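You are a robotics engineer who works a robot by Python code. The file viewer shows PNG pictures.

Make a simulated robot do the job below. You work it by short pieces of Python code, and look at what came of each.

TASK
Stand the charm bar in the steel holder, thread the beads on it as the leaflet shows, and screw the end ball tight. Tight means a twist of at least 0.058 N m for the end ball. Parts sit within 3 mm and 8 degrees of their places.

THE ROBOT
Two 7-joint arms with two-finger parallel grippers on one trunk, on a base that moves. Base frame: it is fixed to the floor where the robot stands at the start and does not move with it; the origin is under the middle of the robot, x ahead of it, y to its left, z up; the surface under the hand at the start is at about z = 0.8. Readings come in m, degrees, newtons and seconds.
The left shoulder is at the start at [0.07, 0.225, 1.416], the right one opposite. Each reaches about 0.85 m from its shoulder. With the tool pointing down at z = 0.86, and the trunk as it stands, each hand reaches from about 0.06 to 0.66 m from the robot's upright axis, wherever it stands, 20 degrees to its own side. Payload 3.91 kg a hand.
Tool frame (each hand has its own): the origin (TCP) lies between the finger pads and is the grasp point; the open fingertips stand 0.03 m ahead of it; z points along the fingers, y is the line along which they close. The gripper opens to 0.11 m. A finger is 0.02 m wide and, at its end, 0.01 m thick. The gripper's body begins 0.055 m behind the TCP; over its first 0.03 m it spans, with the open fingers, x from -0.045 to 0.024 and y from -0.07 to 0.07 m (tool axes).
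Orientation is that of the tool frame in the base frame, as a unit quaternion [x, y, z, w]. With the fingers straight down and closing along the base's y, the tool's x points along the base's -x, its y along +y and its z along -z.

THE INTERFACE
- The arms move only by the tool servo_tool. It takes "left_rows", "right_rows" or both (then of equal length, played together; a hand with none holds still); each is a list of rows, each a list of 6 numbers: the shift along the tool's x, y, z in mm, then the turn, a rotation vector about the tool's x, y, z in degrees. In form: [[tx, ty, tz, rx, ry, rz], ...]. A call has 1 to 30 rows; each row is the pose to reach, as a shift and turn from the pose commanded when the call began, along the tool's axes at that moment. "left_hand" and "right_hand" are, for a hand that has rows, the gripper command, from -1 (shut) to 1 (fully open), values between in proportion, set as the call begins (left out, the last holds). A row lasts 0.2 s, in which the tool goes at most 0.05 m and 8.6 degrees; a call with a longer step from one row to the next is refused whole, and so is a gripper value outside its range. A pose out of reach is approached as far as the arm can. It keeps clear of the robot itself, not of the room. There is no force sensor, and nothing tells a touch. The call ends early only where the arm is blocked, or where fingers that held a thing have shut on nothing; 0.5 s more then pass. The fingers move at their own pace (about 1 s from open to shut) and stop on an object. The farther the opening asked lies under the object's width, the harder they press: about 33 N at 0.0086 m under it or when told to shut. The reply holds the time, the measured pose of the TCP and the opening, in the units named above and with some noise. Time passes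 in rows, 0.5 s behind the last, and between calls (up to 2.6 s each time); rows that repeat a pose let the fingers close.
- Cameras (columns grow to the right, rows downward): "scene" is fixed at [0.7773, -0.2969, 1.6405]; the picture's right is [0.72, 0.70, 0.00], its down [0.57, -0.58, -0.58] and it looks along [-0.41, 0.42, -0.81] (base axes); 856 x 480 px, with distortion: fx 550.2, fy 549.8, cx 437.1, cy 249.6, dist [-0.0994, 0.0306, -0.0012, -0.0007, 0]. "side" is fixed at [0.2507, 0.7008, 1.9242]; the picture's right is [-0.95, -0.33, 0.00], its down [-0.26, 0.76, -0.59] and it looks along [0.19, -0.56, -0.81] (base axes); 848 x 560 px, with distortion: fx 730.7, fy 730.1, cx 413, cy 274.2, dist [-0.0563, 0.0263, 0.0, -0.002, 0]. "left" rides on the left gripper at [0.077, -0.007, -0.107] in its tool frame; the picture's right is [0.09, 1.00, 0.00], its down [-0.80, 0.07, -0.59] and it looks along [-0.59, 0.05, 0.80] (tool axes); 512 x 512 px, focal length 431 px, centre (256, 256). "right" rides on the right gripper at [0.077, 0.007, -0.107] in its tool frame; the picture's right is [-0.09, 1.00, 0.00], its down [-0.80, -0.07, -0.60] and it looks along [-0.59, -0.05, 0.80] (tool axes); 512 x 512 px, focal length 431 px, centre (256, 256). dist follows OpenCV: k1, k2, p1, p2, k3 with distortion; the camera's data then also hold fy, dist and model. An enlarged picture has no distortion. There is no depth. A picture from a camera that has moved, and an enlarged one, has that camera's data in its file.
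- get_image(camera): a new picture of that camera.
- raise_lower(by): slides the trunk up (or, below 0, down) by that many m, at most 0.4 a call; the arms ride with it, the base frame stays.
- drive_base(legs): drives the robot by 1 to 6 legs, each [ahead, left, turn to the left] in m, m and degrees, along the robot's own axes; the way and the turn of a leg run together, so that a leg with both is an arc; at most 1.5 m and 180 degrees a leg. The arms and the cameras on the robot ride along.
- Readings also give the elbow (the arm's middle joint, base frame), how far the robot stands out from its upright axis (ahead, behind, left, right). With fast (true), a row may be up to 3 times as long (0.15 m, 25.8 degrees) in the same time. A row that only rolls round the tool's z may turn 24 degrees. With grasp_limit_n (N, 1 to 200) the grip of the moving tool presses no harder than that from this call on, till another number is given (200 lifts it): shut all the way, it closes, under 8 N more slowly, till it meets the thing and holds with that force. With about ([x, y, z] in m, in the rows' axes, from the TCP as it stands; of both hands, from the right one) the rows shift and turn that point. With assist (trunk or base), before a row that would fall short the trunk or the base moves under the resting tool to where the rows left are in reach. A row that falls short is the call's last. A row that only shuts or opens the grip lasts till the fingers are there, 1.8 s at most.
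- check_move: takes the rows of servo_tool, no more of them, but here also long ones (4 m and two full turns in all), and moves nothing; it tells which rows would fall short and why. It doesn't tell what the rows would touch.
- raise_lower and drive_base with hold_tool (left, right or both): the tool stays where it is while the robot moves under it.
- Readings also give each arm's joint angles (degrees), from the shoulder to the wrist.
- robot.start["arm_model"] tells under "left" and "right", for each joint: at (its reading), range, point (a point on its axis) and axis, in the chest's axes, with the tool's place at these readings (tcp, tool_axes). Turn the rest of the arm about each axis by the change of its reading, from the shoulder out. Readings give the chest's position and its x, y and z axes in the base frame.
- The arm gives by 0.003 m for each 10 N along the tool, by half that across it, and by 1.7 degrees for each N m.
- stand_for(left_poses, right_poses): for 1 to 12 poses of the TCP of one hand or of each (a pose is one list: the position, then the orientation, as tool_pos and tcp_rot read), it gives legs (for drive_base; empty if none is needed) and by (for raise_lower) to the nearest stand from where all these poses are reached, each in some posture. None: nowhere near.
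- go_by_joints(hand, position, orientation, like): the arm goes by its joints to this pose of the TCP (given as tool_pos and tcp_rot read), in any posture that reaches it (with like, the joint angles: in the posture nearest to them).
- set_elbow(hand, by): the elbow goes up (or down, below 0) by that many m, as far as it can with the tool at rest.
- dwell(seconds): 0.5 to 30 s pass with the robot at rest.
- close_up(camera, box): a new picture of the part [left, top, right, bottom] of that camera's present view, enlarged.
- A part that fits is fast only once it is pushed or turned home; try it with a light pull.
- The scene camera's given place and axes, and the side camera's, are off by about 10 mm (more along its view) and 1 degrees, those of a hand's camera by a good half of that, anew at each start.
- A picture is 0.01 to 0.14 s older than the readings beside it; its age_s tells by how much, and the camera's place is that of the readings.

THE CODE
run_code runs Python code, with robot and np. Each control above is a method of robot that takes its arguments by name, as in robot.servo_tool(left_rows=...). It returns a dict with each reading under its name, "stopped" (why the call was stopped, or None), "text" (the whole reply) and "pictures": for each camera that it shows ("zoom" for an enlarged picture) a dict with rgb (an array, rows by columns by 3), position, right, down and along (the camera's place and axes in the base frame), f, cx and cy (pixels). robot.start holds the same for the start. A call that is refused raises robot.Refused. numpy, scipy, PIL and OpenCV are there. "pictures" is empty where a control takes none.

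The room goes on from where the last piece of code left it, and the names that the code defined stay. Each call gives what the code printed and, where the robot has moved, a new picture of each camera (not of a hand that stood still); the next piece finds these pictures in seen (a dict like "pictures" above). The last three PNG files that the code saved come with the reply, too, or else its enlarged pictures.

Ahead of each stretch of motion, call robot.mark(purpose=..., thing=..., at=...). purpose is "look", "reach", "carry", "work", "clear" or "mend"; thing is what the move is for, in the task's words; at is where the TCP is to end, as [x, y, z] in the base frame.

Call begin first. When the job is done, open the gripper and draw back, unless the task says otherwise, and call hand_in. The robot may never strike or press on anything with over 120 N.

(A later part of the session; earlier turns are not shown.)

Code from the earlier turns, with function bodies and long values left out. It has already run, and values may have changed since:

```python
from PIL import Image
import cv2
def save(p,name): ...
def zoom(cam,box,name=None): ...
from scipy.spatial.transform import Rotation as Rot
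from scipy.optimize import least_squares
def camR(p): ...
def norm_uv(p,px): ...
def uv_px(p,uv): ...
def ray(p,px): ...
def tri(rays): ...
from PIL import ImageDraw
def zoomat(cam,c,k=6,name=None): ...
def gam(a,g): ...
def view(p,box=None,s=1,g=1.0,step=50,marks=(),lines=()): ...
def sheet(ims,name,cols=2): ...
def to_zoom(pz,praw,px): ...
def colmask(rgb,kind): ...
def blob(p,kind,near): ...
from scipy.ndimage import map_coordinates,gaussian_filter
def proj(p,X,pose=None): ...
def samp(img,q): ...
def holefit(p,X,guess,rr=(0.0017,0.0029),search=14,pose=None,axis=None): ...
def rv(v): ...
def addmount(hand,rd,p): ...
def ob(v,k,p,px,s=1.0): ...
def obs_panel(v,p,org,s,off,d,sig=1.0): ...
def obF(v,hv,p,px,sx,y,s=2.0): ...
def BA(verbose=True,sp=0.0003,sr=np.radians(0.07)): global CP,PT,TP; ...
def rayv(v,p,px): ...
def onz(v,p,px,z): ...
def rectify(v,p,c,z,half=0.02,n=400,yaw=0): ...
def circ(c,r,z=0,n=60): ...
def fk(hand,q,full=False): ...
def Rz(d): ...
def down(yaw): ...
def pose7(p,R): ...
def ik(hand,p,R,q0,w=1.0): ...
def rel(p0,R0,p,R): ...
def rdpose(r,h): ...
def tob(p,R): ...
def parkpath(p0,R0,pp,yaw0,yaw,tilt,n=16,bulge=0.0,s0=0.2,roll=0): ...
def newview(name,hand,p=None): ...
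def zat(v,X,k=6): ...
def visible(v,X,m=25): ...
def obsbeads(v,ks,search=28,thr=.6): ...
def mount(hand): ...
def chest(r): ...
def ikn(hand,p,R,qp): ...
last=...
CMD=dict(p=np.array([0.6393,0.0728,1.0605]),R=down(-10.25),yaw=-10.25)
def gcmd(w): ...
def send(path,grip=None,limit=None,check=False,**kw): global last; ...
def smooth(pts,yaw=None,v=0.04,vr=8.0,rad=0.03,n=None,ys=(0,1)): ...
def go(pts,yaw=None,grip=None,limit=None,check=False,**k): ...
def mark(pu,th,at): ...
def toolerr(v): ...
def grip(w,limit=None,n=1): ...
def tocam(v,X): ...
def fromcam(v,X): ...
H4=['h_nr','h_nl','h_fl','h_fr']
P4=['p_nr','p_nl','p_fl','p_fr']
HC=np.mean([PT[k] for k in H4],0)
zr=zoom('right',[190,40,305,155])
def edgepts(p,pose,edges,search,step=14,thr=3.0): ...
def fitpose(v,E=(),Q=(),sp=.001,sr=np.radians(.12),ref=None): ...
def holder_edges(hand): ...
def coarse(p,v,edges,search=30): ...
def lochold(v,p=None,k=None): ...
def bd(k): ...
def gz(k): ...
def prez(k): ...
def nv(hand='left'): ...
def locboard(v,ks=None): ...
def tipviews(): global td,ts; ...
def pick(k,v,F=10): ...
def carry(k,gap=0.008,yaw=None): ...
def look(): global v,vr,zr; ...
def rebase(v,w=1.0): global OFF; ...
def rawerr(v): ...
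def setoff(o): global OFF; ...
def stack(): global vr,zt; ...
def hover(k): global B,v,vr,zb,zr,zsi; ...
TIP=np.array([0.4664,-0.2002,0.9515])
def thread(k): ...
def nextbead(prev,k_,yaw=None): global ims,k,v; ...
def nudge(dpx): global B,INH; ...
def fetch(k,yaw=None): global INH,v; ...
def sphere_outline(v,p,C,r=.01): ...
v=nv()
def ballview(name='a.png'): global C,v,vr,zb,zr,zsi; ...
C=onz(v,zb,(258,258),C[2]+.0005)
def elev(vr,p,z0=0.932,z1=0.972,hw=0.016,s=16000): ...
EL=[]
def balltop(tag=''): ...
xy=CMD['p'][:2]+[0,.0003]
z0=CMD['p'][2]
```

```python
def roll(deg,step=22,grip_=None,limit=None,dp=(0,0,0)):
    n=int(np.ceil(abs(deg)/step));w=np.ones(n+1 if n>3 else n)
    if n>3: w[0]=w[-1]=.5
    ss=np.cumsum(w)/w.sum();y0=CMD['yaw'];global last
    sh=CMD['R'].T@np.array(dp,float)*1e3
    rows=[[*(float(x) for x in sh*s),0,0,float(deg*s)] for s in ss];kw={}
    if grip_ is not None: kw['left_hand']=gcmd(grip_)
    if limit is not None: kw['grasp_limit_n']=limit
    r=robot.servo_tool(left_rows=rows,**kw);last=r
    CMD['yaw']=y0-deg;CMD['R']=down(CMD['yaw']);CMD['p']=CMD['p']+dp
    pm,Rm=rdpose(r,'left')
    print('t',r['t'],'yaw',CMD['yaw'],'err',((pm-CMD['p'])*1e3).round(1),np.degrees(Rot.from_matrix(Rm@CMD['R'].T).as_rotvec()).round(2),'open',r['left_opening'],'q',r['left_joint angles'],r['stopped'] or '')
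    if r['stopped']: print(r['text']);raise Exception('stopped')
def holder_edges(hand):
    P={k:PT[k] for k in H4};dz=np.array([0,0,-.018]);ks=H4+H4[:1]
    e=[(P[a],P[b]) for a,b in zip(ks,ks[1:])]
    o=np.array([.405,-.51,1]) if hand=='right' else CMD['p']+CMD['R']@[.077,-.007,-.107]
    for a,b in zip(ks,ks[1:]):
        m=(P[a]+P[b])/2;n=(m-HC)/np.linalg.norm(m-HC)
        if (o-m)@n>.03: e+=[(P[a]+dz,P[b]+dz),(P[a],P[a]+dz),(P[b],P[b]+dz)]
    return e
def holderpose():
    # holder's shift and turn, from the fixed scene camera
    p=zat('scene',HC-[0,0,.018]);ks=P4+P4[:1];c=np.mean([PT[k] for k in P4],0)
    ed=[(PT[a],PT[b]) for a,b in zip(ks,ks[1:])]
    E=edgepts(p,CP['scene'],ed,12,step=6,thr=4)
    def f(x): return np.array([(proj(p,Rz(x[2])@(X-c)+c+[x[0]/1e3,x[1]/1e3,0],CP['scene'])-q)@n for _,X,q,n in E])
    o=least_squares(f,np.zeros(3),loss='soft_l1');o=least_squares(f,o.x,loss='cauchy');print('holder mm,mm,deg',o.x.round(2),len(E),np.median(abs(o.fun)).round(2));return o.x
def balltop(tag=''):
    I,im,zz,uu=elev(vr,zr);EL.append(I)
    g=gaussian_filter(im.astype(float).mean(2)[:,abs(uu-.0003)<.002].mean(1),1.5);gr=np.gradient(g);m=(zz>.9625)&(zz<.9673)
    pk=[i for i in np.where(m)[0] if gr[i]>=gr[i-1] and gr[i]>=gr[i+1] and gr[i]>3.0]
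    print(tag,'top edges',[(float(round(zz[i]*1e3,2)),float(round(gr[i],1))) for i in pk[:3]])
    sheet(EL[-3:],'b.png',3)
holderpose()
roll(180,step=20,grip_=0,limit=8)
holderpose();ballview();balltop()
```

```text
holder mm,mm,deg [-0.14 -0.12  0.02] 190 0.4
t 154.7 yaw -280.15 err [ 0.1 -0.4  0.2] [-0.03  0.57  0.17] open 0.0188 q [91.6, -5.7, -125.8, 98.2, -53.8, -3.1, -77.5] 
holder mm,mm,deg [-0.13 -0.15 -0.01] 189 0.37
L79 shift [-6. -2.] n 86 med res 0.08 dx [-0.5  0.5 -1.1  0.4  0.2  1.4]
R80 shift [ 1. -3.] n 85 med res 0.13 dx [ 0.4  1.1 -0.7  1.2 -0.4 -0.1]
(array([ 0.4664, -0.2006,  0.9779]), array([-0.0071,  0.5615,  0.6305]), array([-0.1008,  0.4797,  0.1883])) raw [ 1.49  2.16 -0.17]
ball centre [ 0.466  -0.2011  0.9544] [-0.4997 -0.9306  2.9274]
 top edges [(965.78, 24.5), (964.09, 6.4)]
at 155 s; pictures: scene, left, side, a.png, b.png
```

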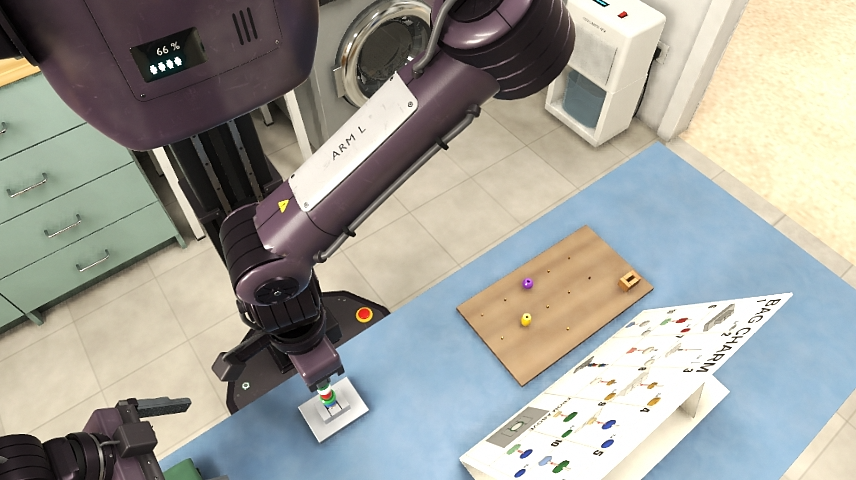

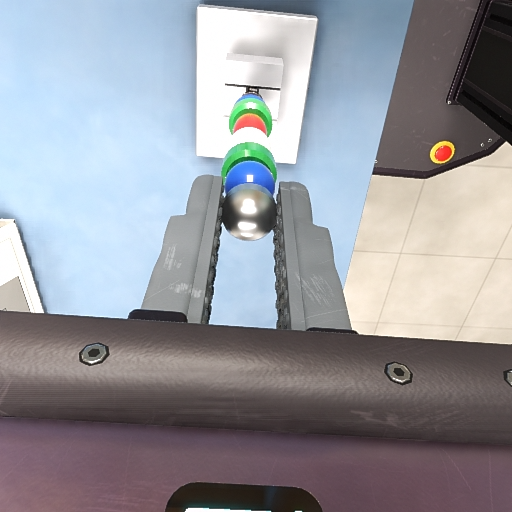

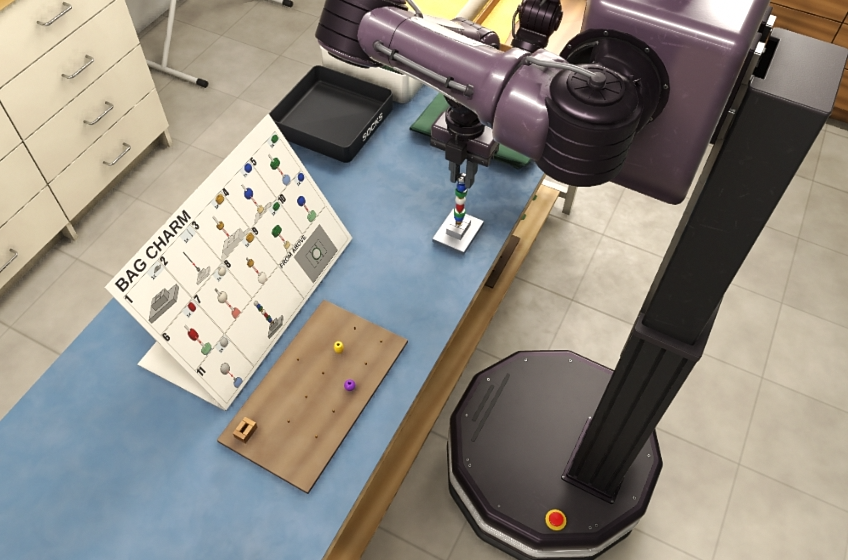

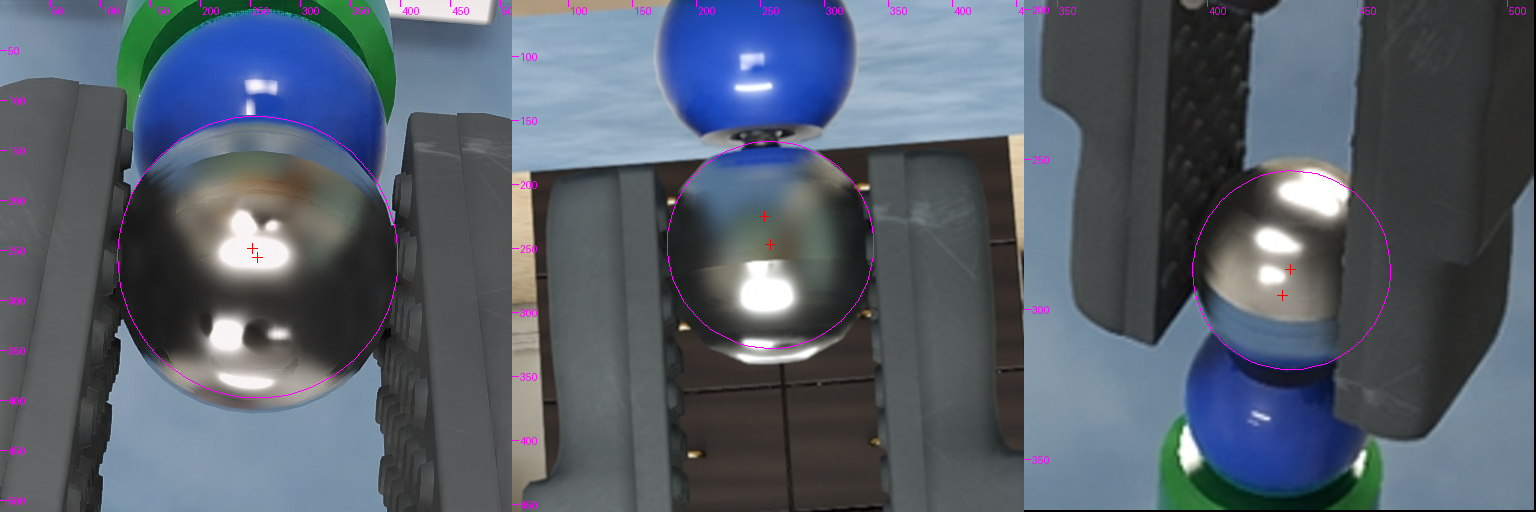

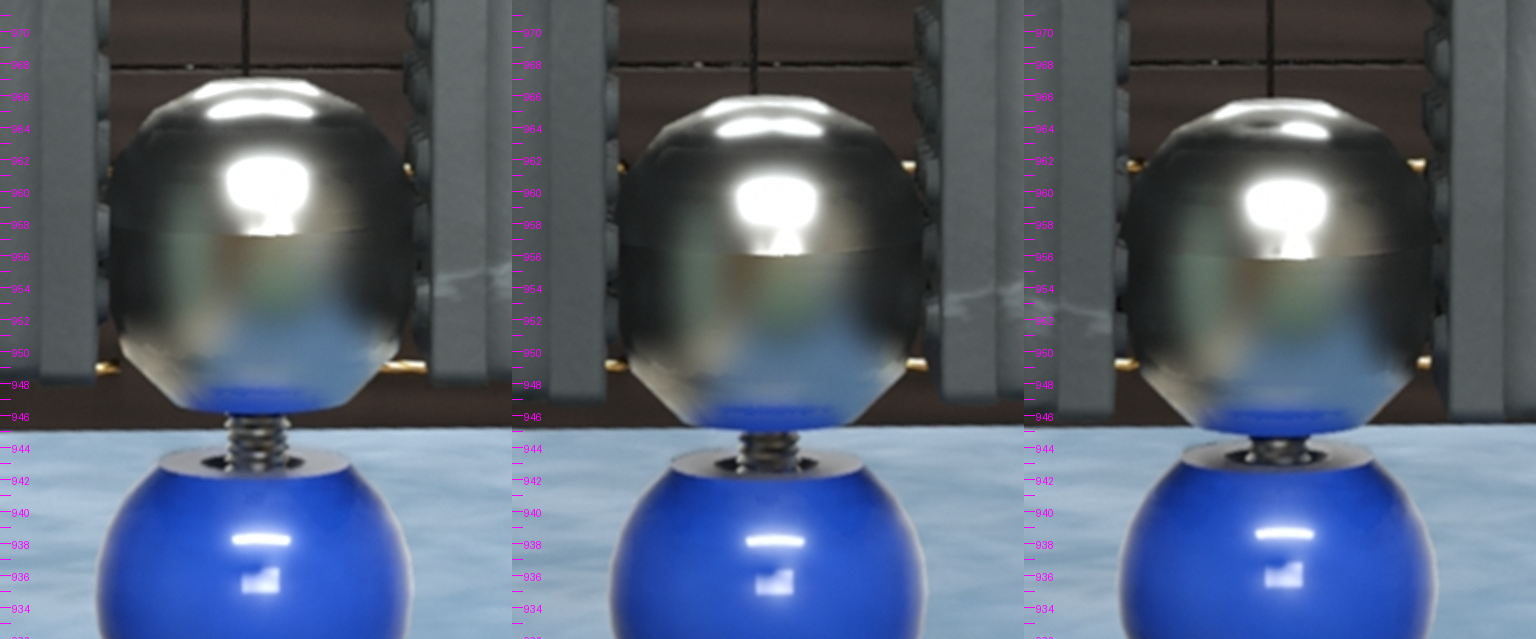

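```python
def gapm(i=-1):
    im=np.asarray(EL[i]).astype(float);zz=972-(np.arange(im.shape[0])+.5)/16
    # blue bead: front rim of its top face and its highlight; ball: top edge
    c=im[:,236:290];b=gaussian_filter((c[...,2]-c[...,0]).mean(1),1.5);gb=np.gradient(b);m=(zz>940.5)&(zz<944.2);i1=np.where(m)[0][gb[m].argmax()]
    w=np.clip(im[:,220:310,0]-170,0,None).sum(1)*((zz>937.3)&(zz<940.5));hl=(w*zz).sum()/(w.sum()+1e-9)
    g=np.gradient(gaussian_filter(c.mean(2).mean(1),1.5));m=(zz>962.5)&(zz<967.3);i2=[j for j in np.where(m)[0] if g[j]>=g[j-1] and g[j]>=g[j+1] and g[j]>5][0]
    print('ball top %.2f  blue rim %.2f  blue highlight %.2f  top-rim %.2f  top-hl %.2f'%(zz[i2],zz[i1],hl,zz[i2]-zz[i1],zz[i2]-hl))
for i in (-3,-2,-1): gapm(i)
print(robot.check_move(left_rows=[[0,0,0,0,0,a] for a in (20,40,60,85)])['text'])
roll(85,step=20)
holderpose();ballview();balltop()
try: gapm()
except Exception as e: print(e)
```

```text
ball top 967.09  blue rim 942.09  blue highlight 938.31  top-rim 25.00  top-hl 28.79
ball top 965.97  blue rim 941.97  blue highlight 938.21  top-rim 24.00  top-hl 27.76
ball top 965.78  blue rim 942.47  blue highlight 938.68  top-rim 23.31  top-hl 27.10
every row is in reach
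t 156.4 yaw -365.15 err [ 0.2 -0.9  0. ] [ 0.02  0.34 -0.12] open 0.0188 q [97.1, -9.8, -131.0, 99.3, -47.0, 0.8, -158.3] 
holder mm,mm,deg [-0.11 -0.15 -0.04] 189 0.37
L81 shift [ -1. -14.] n 84 med res 0.06 dx [ 1.6  0.1 -0.1 -0.  -1.1  0.4]
R82 shift [ 1. -3.] n 76 med res 0.13 dx [ 0.4  1.2 -0.7  0.9 -0.2 -0. ]
(array([ 0.4667, -0.2012,  0.9774]), array([ 0.3083, -0.0794,  0.1057]), array([ 0.0422,  0.5045, -0.0017])) raw [ 1.81  1.52 -0.69]
ball centre [ 0.466  -0.2011  0.9539] [-0.5124 -0.8901  2.4048]
 top edges []
list index out of range
at 156 s; pictures: scene, left, side, a.png, b.png
```

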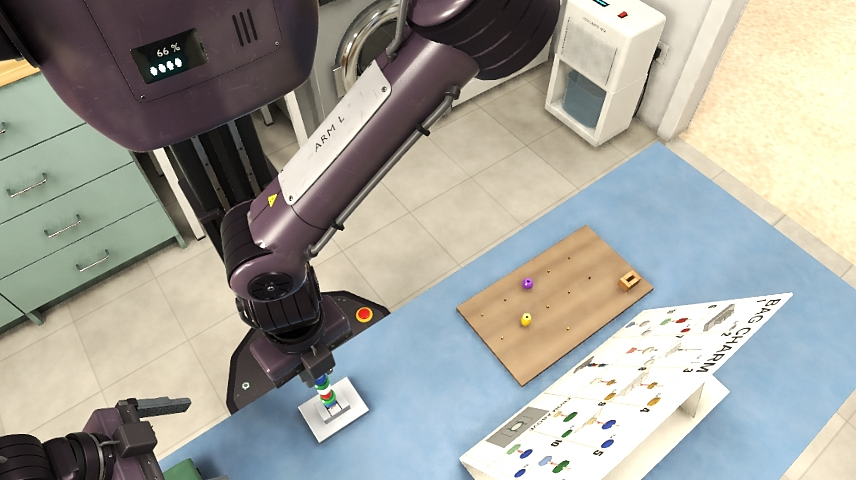

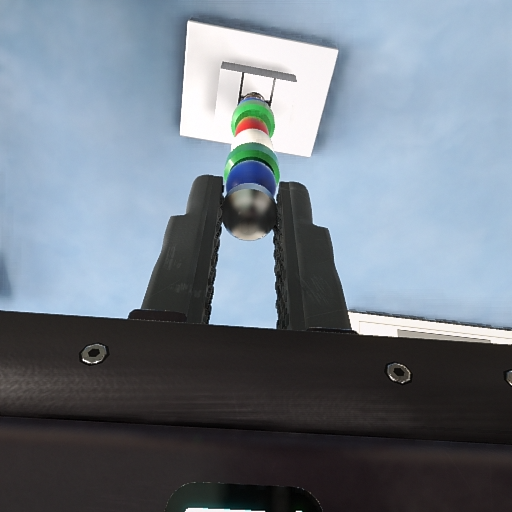

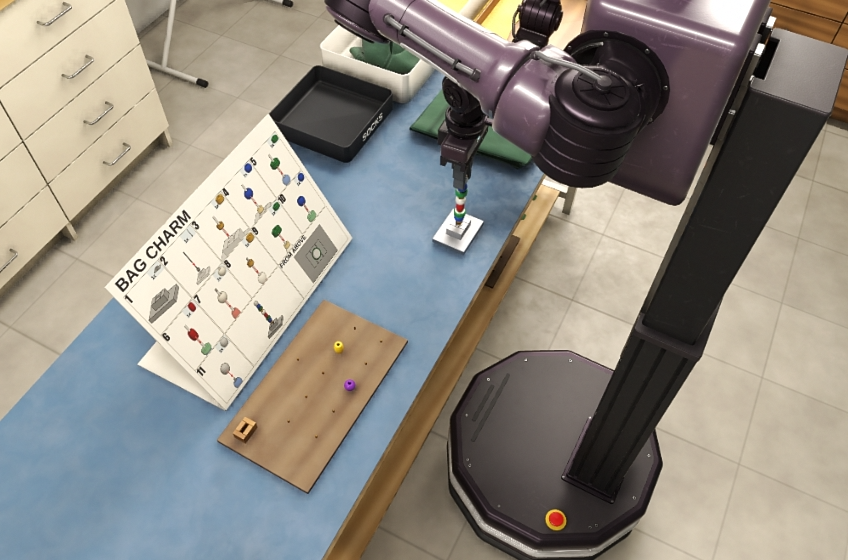

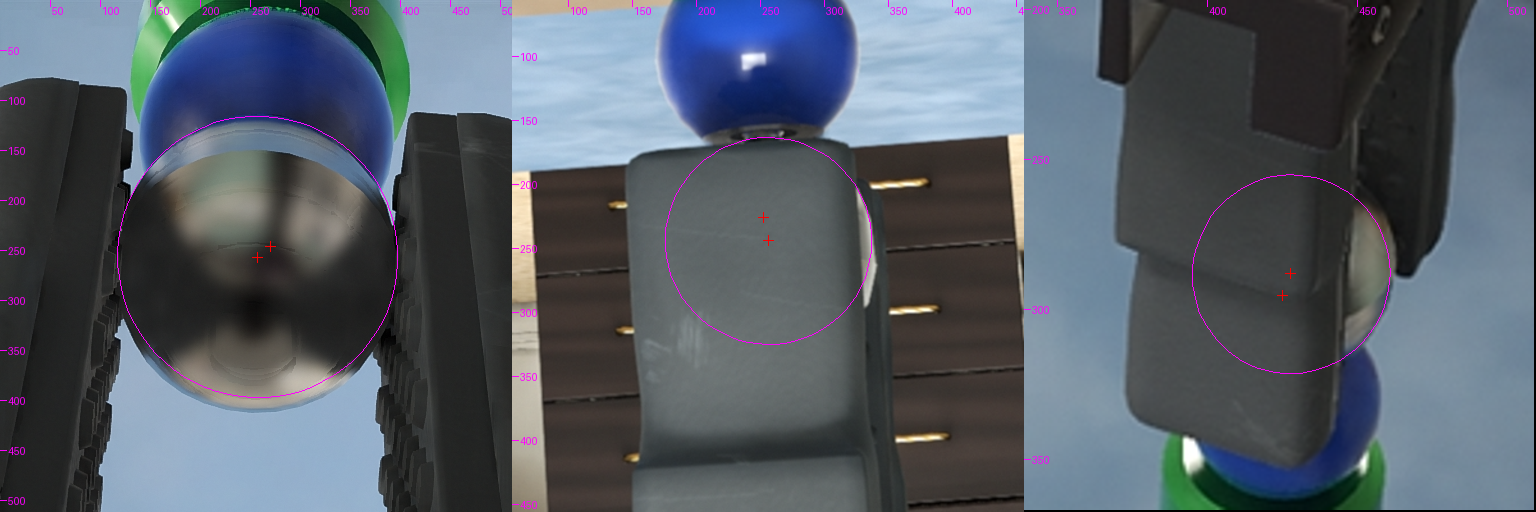

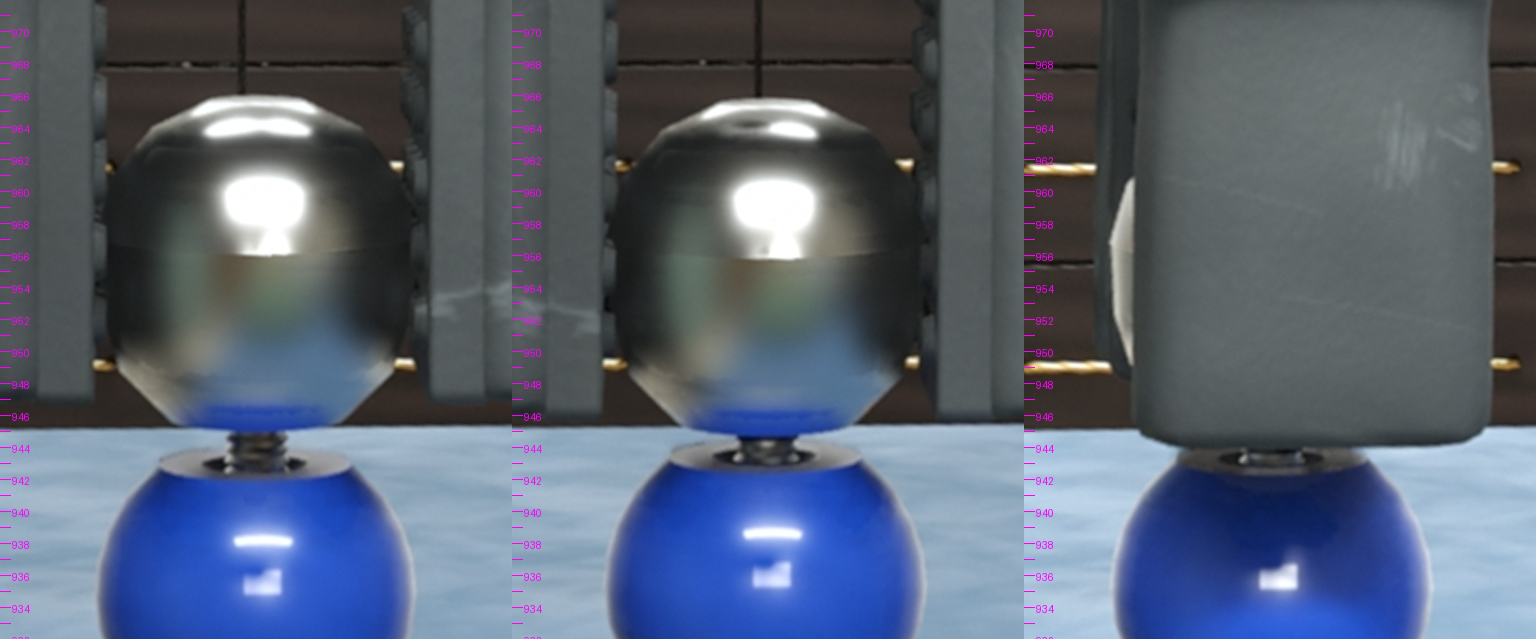

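```python
grip(0.030)
roll(-300,step=23.5)
holderpose();ballview();balltop();gapm()
```

```text
t 157.1 rows 1 pos [ 0.4666 -0.2023  0.9781] err mm [ 0.2 -1.1  0.8] deg [ 0.35  0.1  -0.12] open 0.0296 q [97.0, -10.3, -131.0, 98.9, -47.5, 1.0, -157.9] trunk 0.029  
t 160.5 yaw -65.14999999999998 err [ 0.1 -1.   1.2] [0.12 0.19 0.06] open 0.0296 q [74.9, 2.7, -108.5, 94.5, -71.9, -16.6, 126.7] 
holder mm,mm,deg [-0.14 -0.12  0.01] 190 0.43
L83 shift [-5.  7.] n 116 med res 0.09 dx [ 0.3  0.5 -1.2  0.9  0.4  1. ]
R84 shift [ 1. -4.] n 79 med res 0.09 dx [ 0.4  1.4 -0.7  0.9 -0.4  0. ]
(array([ 0.4669, -0.2012,  0.9769]), array([ 0.4891, -0.0091, -0.3988]), array([0.1759, 0.219 , 0.1038])) raw [ 1.99  1.59 -1.2 ]
ball centre [ 0.4667 -0.2006  0.9534] [ 0.1531 -0.4037  1.8972]
 top edges [(965.47, 22.1), (964.16, 7.2)]
ball top 965.53  blue rim 942.34  blue highlight 938.58  top-rim 23.19  top-hl 26.95
at 161 s; pictures: scene, left, side, a.png, b.png
```

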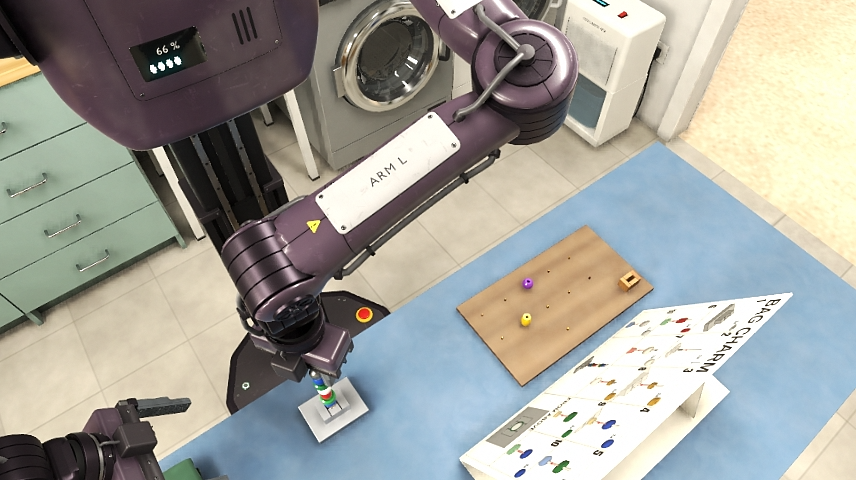

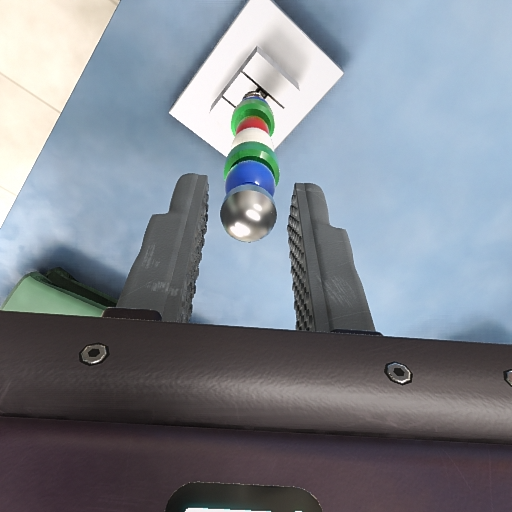

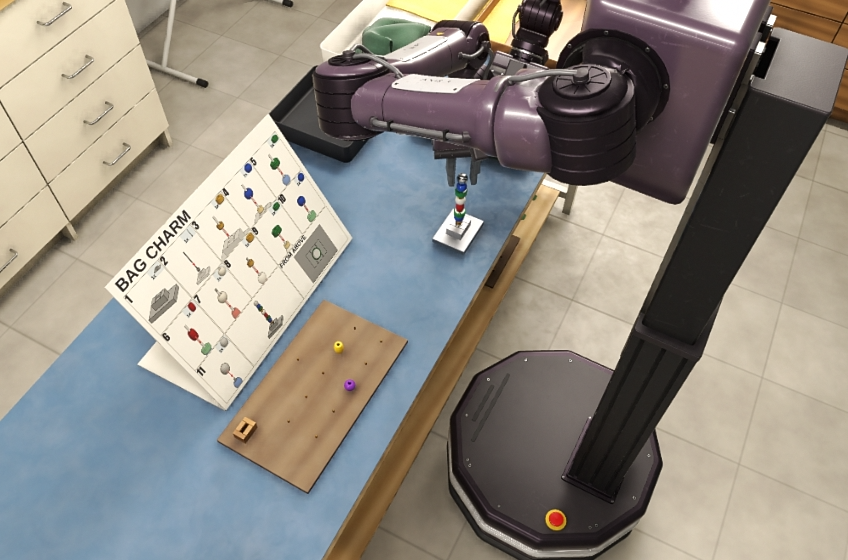

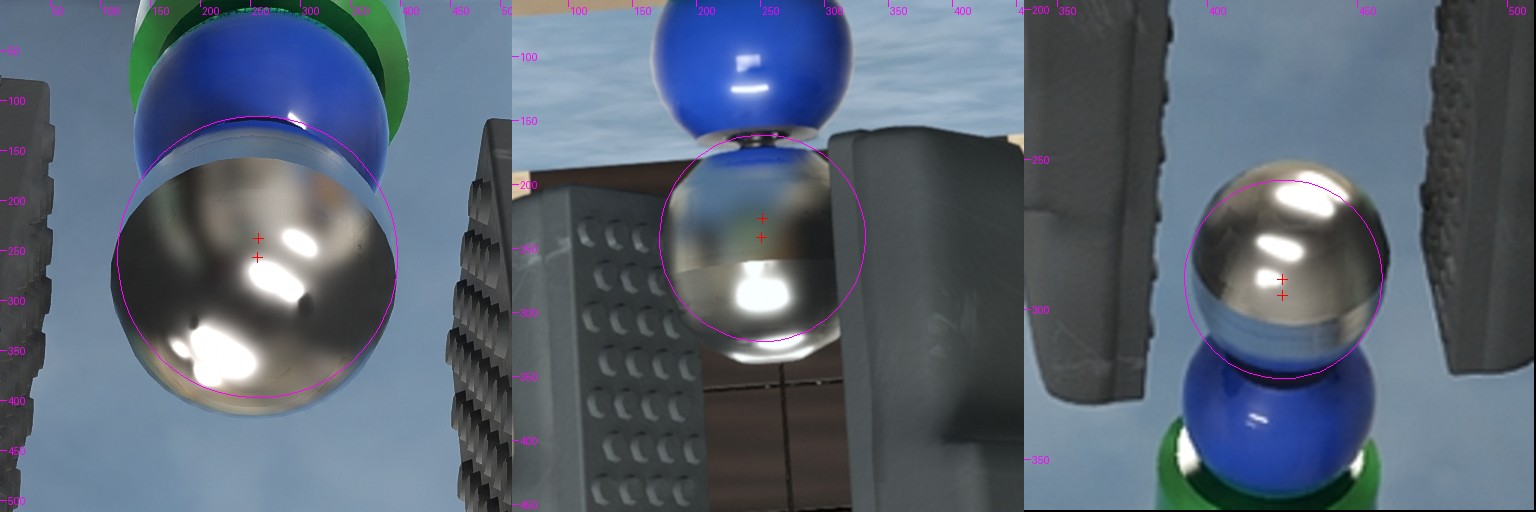

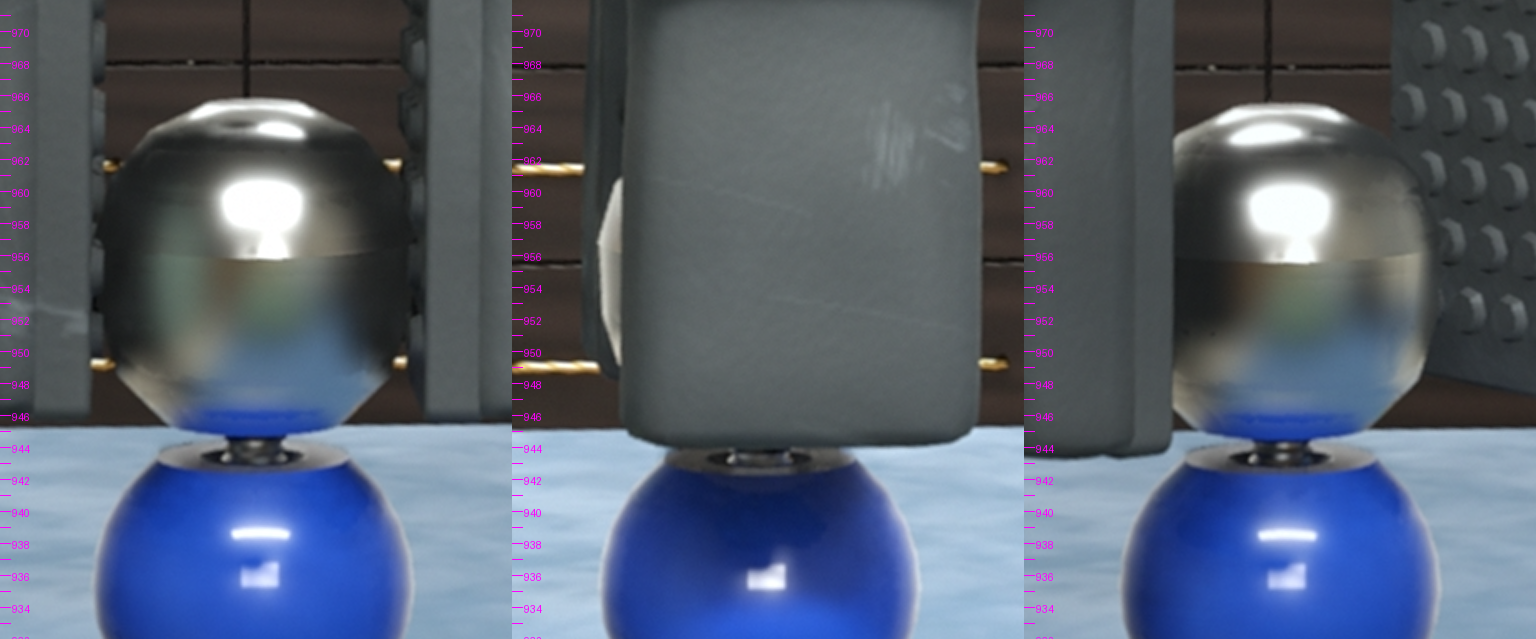

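```python
def stroke(F=3.5,segs=(215,85)):
    grip(0,limit=F)
    for s in segs:
        roll(s,step=22);h=holderpose()
        if abs(h[2])>1: print('holder turned');break
    ballview();balltop()
    try: gapm()
    except Exception as e: print(e)
stroke(segs=(215,))
```

```text
t 162.8 rows 1 pos [ 0.4662 -0.2031  0.9786] err mm [-0.2 -1.9  1.3] deg [ 0.25 -0.03 -0.1 ] open 0.0196 q [74.9, 2.6, -108.5, 94.5, -72.0, -16.7, 126.7] trunk 0.029  
t 165.5 yaw -280.15 err [ 0.3 -0.6  0.5] [0.04 0.48 0.01] open 0.0194 q [92.4, -6.6, -126.9, 98.1, -52.6, -2.3, -76.9] 
holder mm,mm,deg [-0.13 -0.15 -0.02] 191 0.38
L85 shift [-1.  1.] n 86 med res 0.07 dx [ 0.  -0.1 -0.7  0.4 -0.   0.8]
R86 shift [ 1. -3.] n 85 med res 0.12 dx [ 0.5  1.4 -0.7  0.8 -0.2  0.2]
(array([ 0.4665, -0.2008,  0.9772]), array([ 0.1059,  0.3427, -0.0378]), array([-0.0253,  0.3525,  0.1024])) raw [ 1.61  1.94 -0.84]
ball centre [ 0.4662 -0.2013  0.9538] [-0.3355 -1.1181  2.2576]
 top edges [(965.03, 24.5), (963.66, 5.4)]
ball top 965.09  blue rim 942.28  blue highlight 938.51  top-rim 22.81  top-hl 26.59
at 165 s; pictures: scene, left, side, a.png, b.png
```

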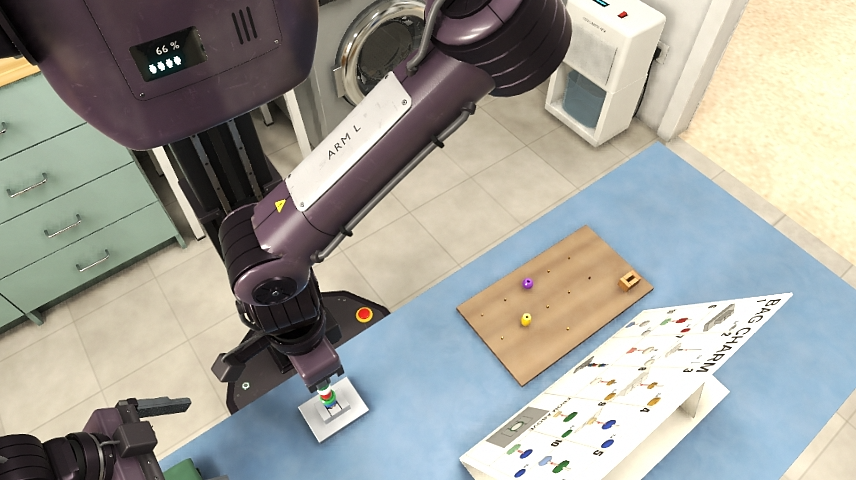

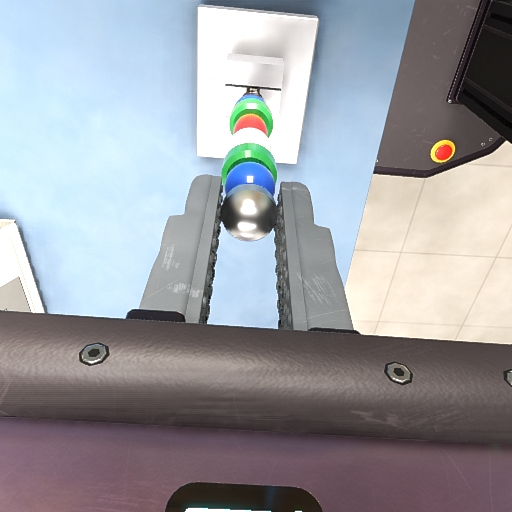

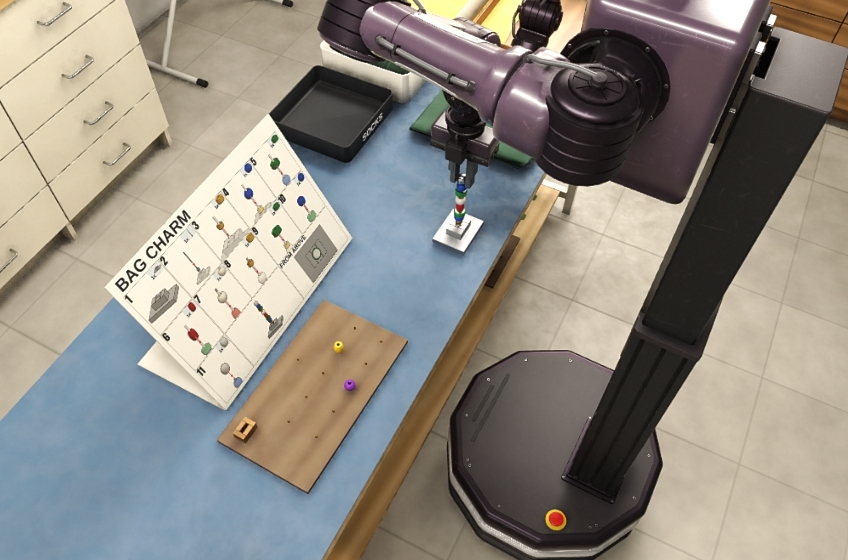

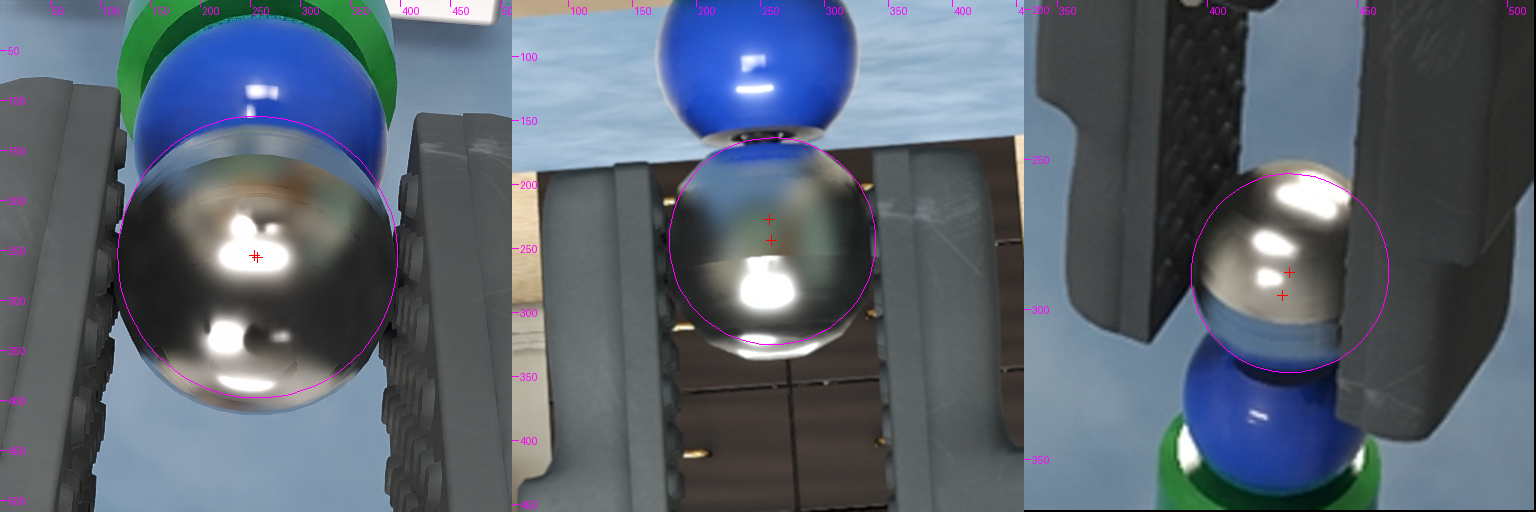

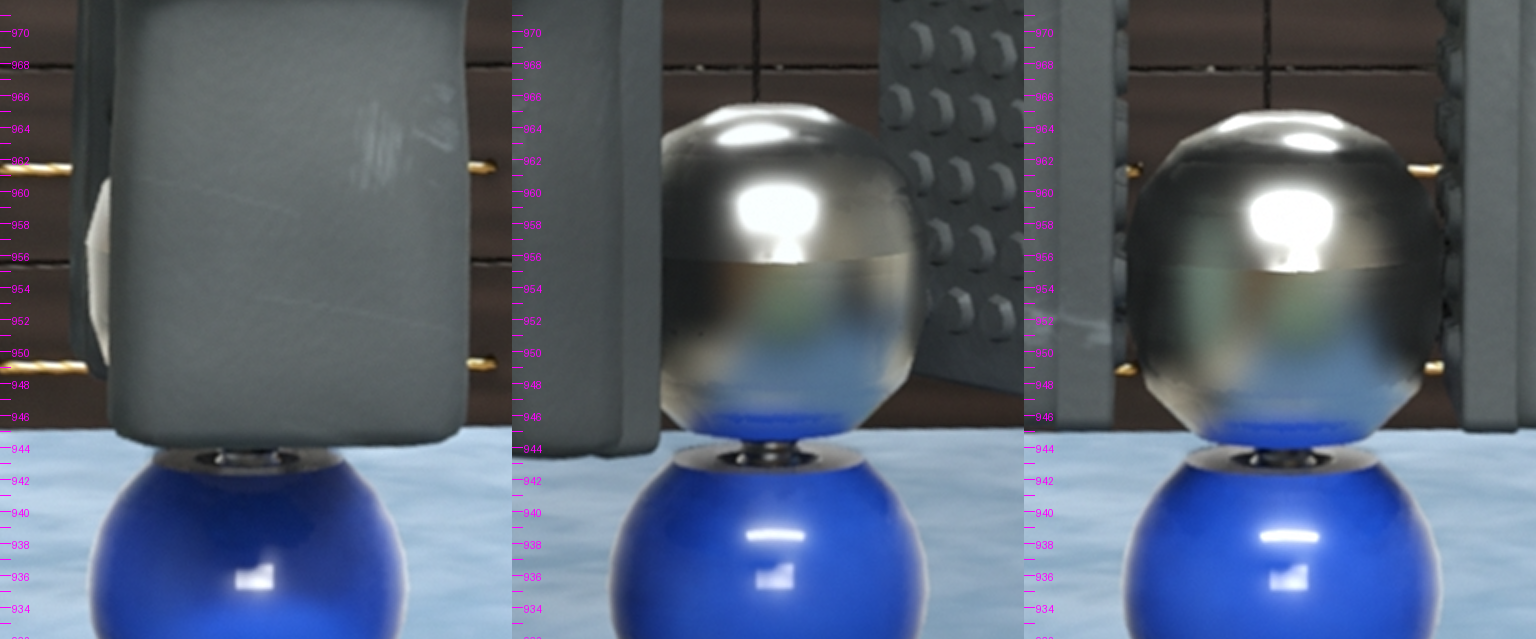

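```python
roll(85,step=22);h=holderpose();assert abs(h[2])<1
grip(0.030)
roll(-300,step=23.5)
holderpose();ballview();balltop();gapm()
```

```text
t 166.9 yaw -365.15 err [ 0.6 -0.9  0.8] [ 0.24  0.22 -0.12] open 0.0194 q [97.5, -10.7, -131.8, 99.1, -46.4, 1.1, -157.5] 
holder mm,mm,deg [-0.11 -0.15 -0.04] 190 0.38
t 167.8 rows 1 pos [ 0.4664 -0.2016  0.9782] err mm [ 0.  -0.4  0.9] deg [ 0.23  0.1  -0.01] open 0.0296 q [97.4, -10.8, -131.7, 99.0, -46.5, 1.2, -157.5] trunk 0.029  
t 171.0 yaw -65.14999999999998 err [-0.4 -0.8  1.3] [0.   0.   0.22] open 0.0296 q [75.9, 2.6, -109.5, 95.1, -71.0, -15.8, 127.6] 
holder mm,mm,deg [-0.15 -0.12  0.01] 190 0.41
L87 shift [-4. -1.] n 116 med res 0.13 dx [ 1.1 -0.5 -1.3  1.3  0.9  0.4]
R88 shift [ 1. -4.] n 79 med res 0.09 dx [ 0.5  1.4 -0.8  0.9 -0.3  0.1]
(array([ 0.4661, -0.2005,  0.978 ]), array([-0.2661,  0.6836,  0.7101]), array([-0.0856,  0.097 ,  0.239 ])) raw [ 1.23  2.28 -0.09]
ball centre [ 0.4659 -0.2     0.9545] [-0.5533  0.1816  3.0033]
 top edges [(964.91, 22.5), (963.59, 7.6)]
ball top 964.91  blue rim 942.34  blue highlight 938.57  top-rim 22.56  top-hl 26.34
at 171 s; pictures: scene, left, side, a.png, b.png
```

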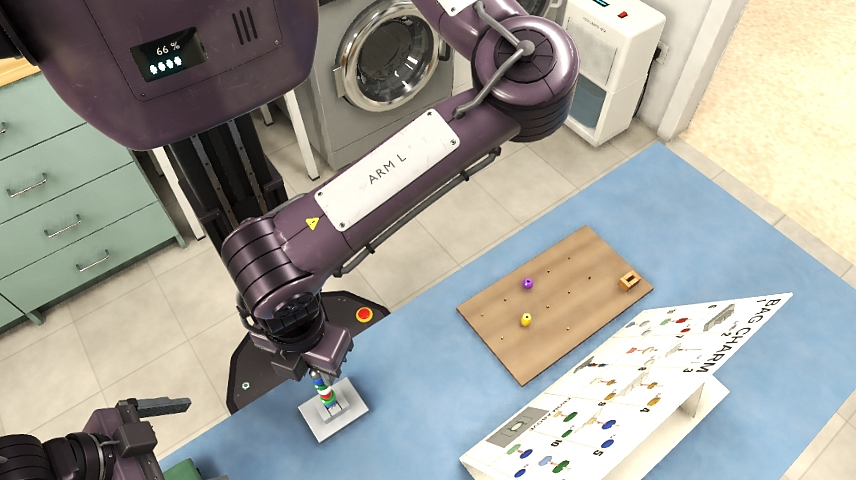

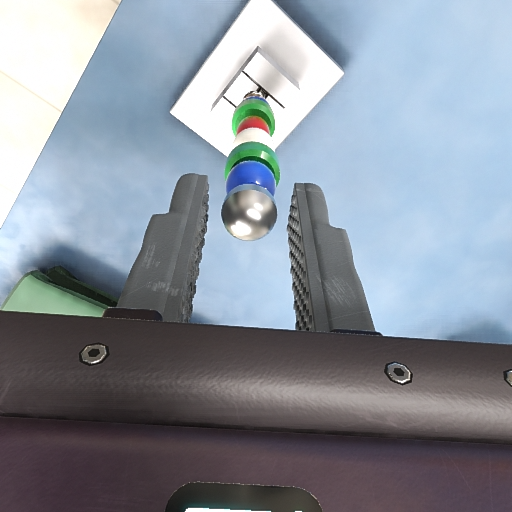

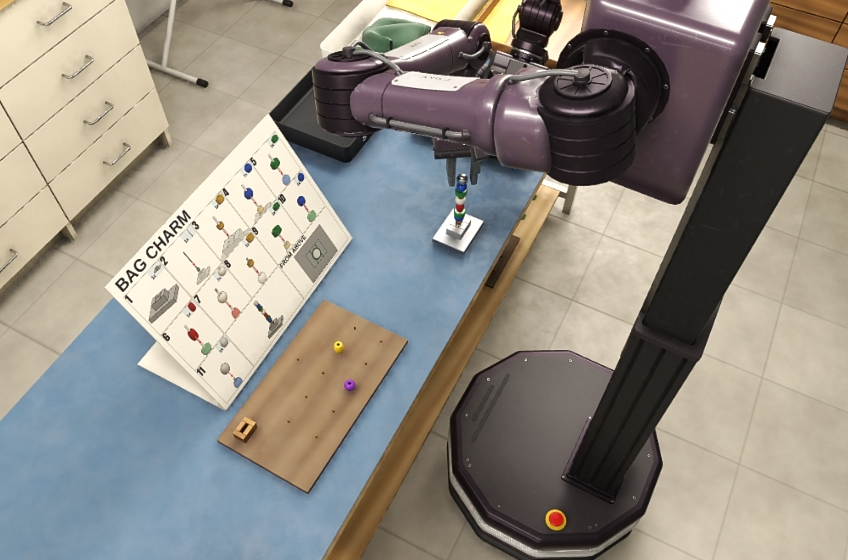

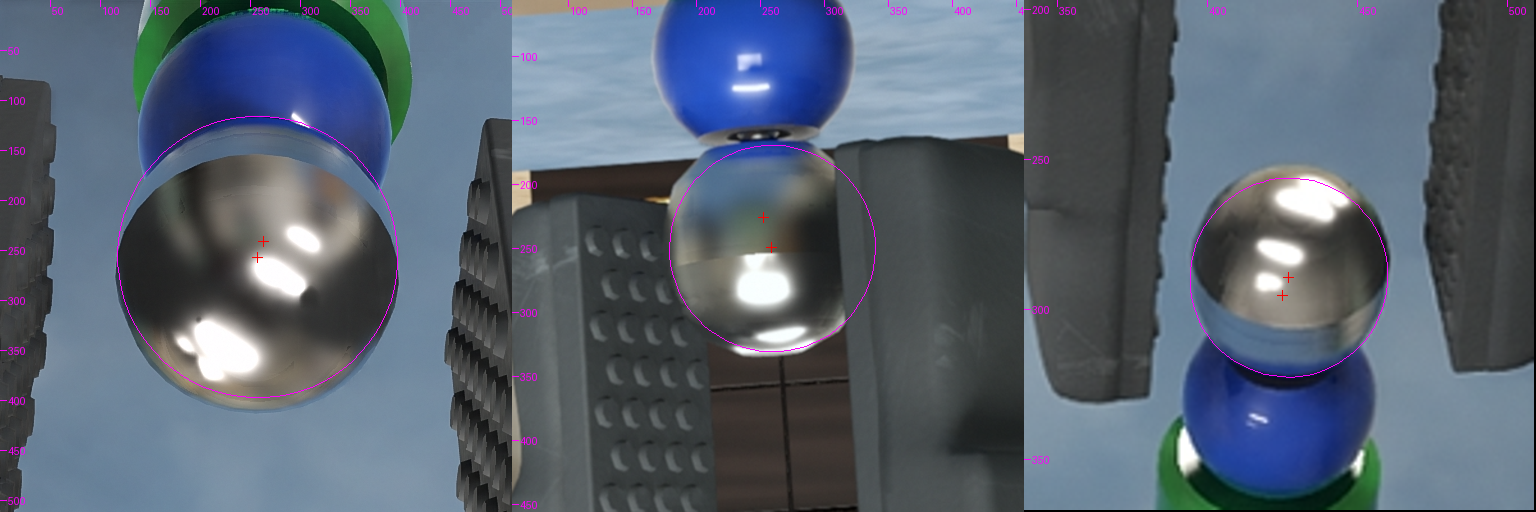

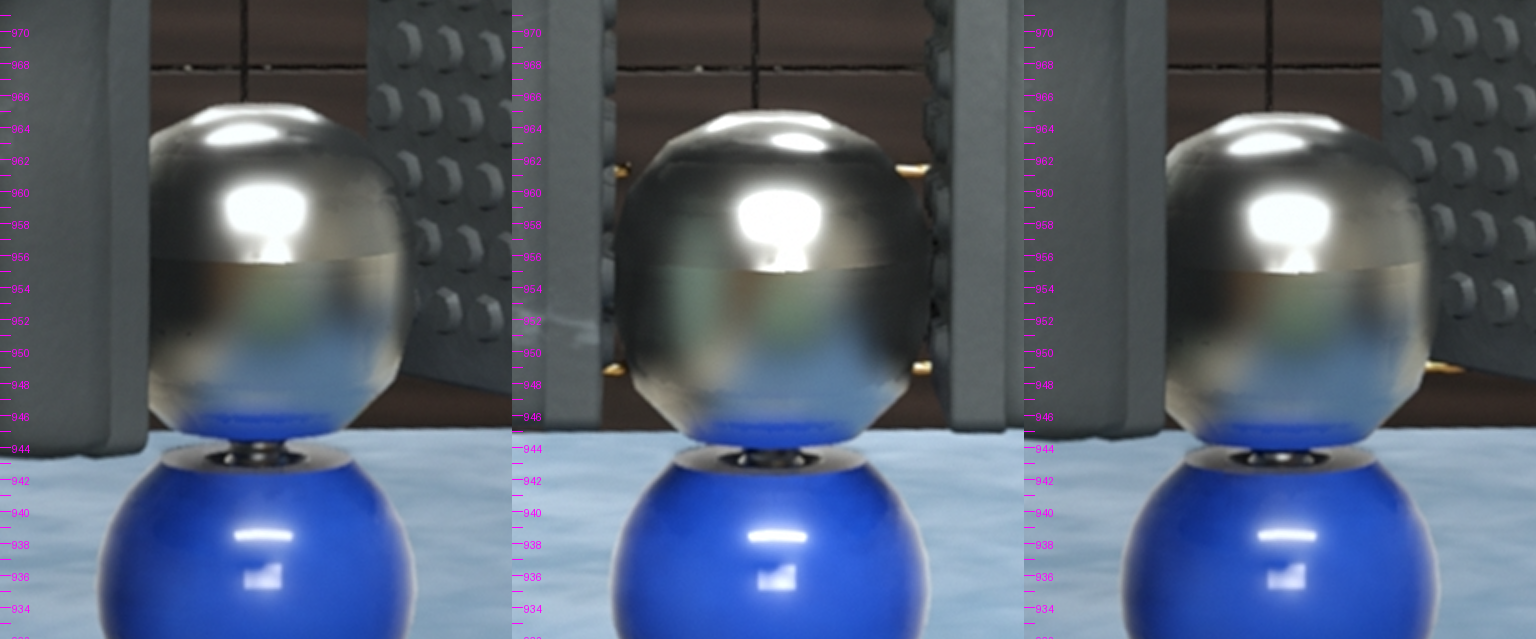

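```python
BZ=[]
def bz(): BZ.append(zoom('left',[206,172,291,257]));return BZ[-1]
grip(0,limit=3.5);bz()
roll(215,step=22);holderpose();bz();ballview();balltop();gapm()
sheet([view(p,(56,56,456,456),s=1.8,step=0) for p in BZ[-2:]],'a.png')
```

```text
t 172.9 rows 1 pos [ 0.4657 -0.2019  0.9784] err mm [-0.7 -0.7  1.1] deg [-0.16 -0.03  0.06] open 0.0191 q [75.8, 2.6, -109.5, 95.2, -71.0, -16.0, 127.5] trunk 0.029  
t 175.5 yaw -280.15 err [-0.6 -0.7  0.9] [-0.13  0.34 -0.15] open 0.0191 q [92.7, -6.3, -126.3, 98.7, -53.1, -2.5, -76.7] 
holder mm,mm,deg [-0.13 -0.15 -0.02] 189 0.36
L89 shift [-3. -5.] n 85 med res 0.06 dx [-0.2  0.6 -0.1  0.1  0.6 -0.9]
R90 shift [ 1. -4.] n 84 med res 0.11 dx [ 0.4  1.4 -0.6  0.8 -0.6  0. ]
(array([ 0.4659, -0.2009,  0.9779]), array([-0.4511,  0.2265,  0.5987]), array([-0.0863,  0.3309,  0.0374])) raw [ 1.05  1.83 -0.2 ]
ball centre [ 0.4656 -0.2015  0.9544] [-0.8842 -1.259   2.8945]
 top edges [(965.03, 25.1), (963.66, 4.3), (963.34, 4.3)]
ball top 965.03  blue rim 942.97  blue highlight 939.11  top-rim 22.06  top-hl 25.92
at 176 s; pictures: scene, left, side, b.png, a.png
```

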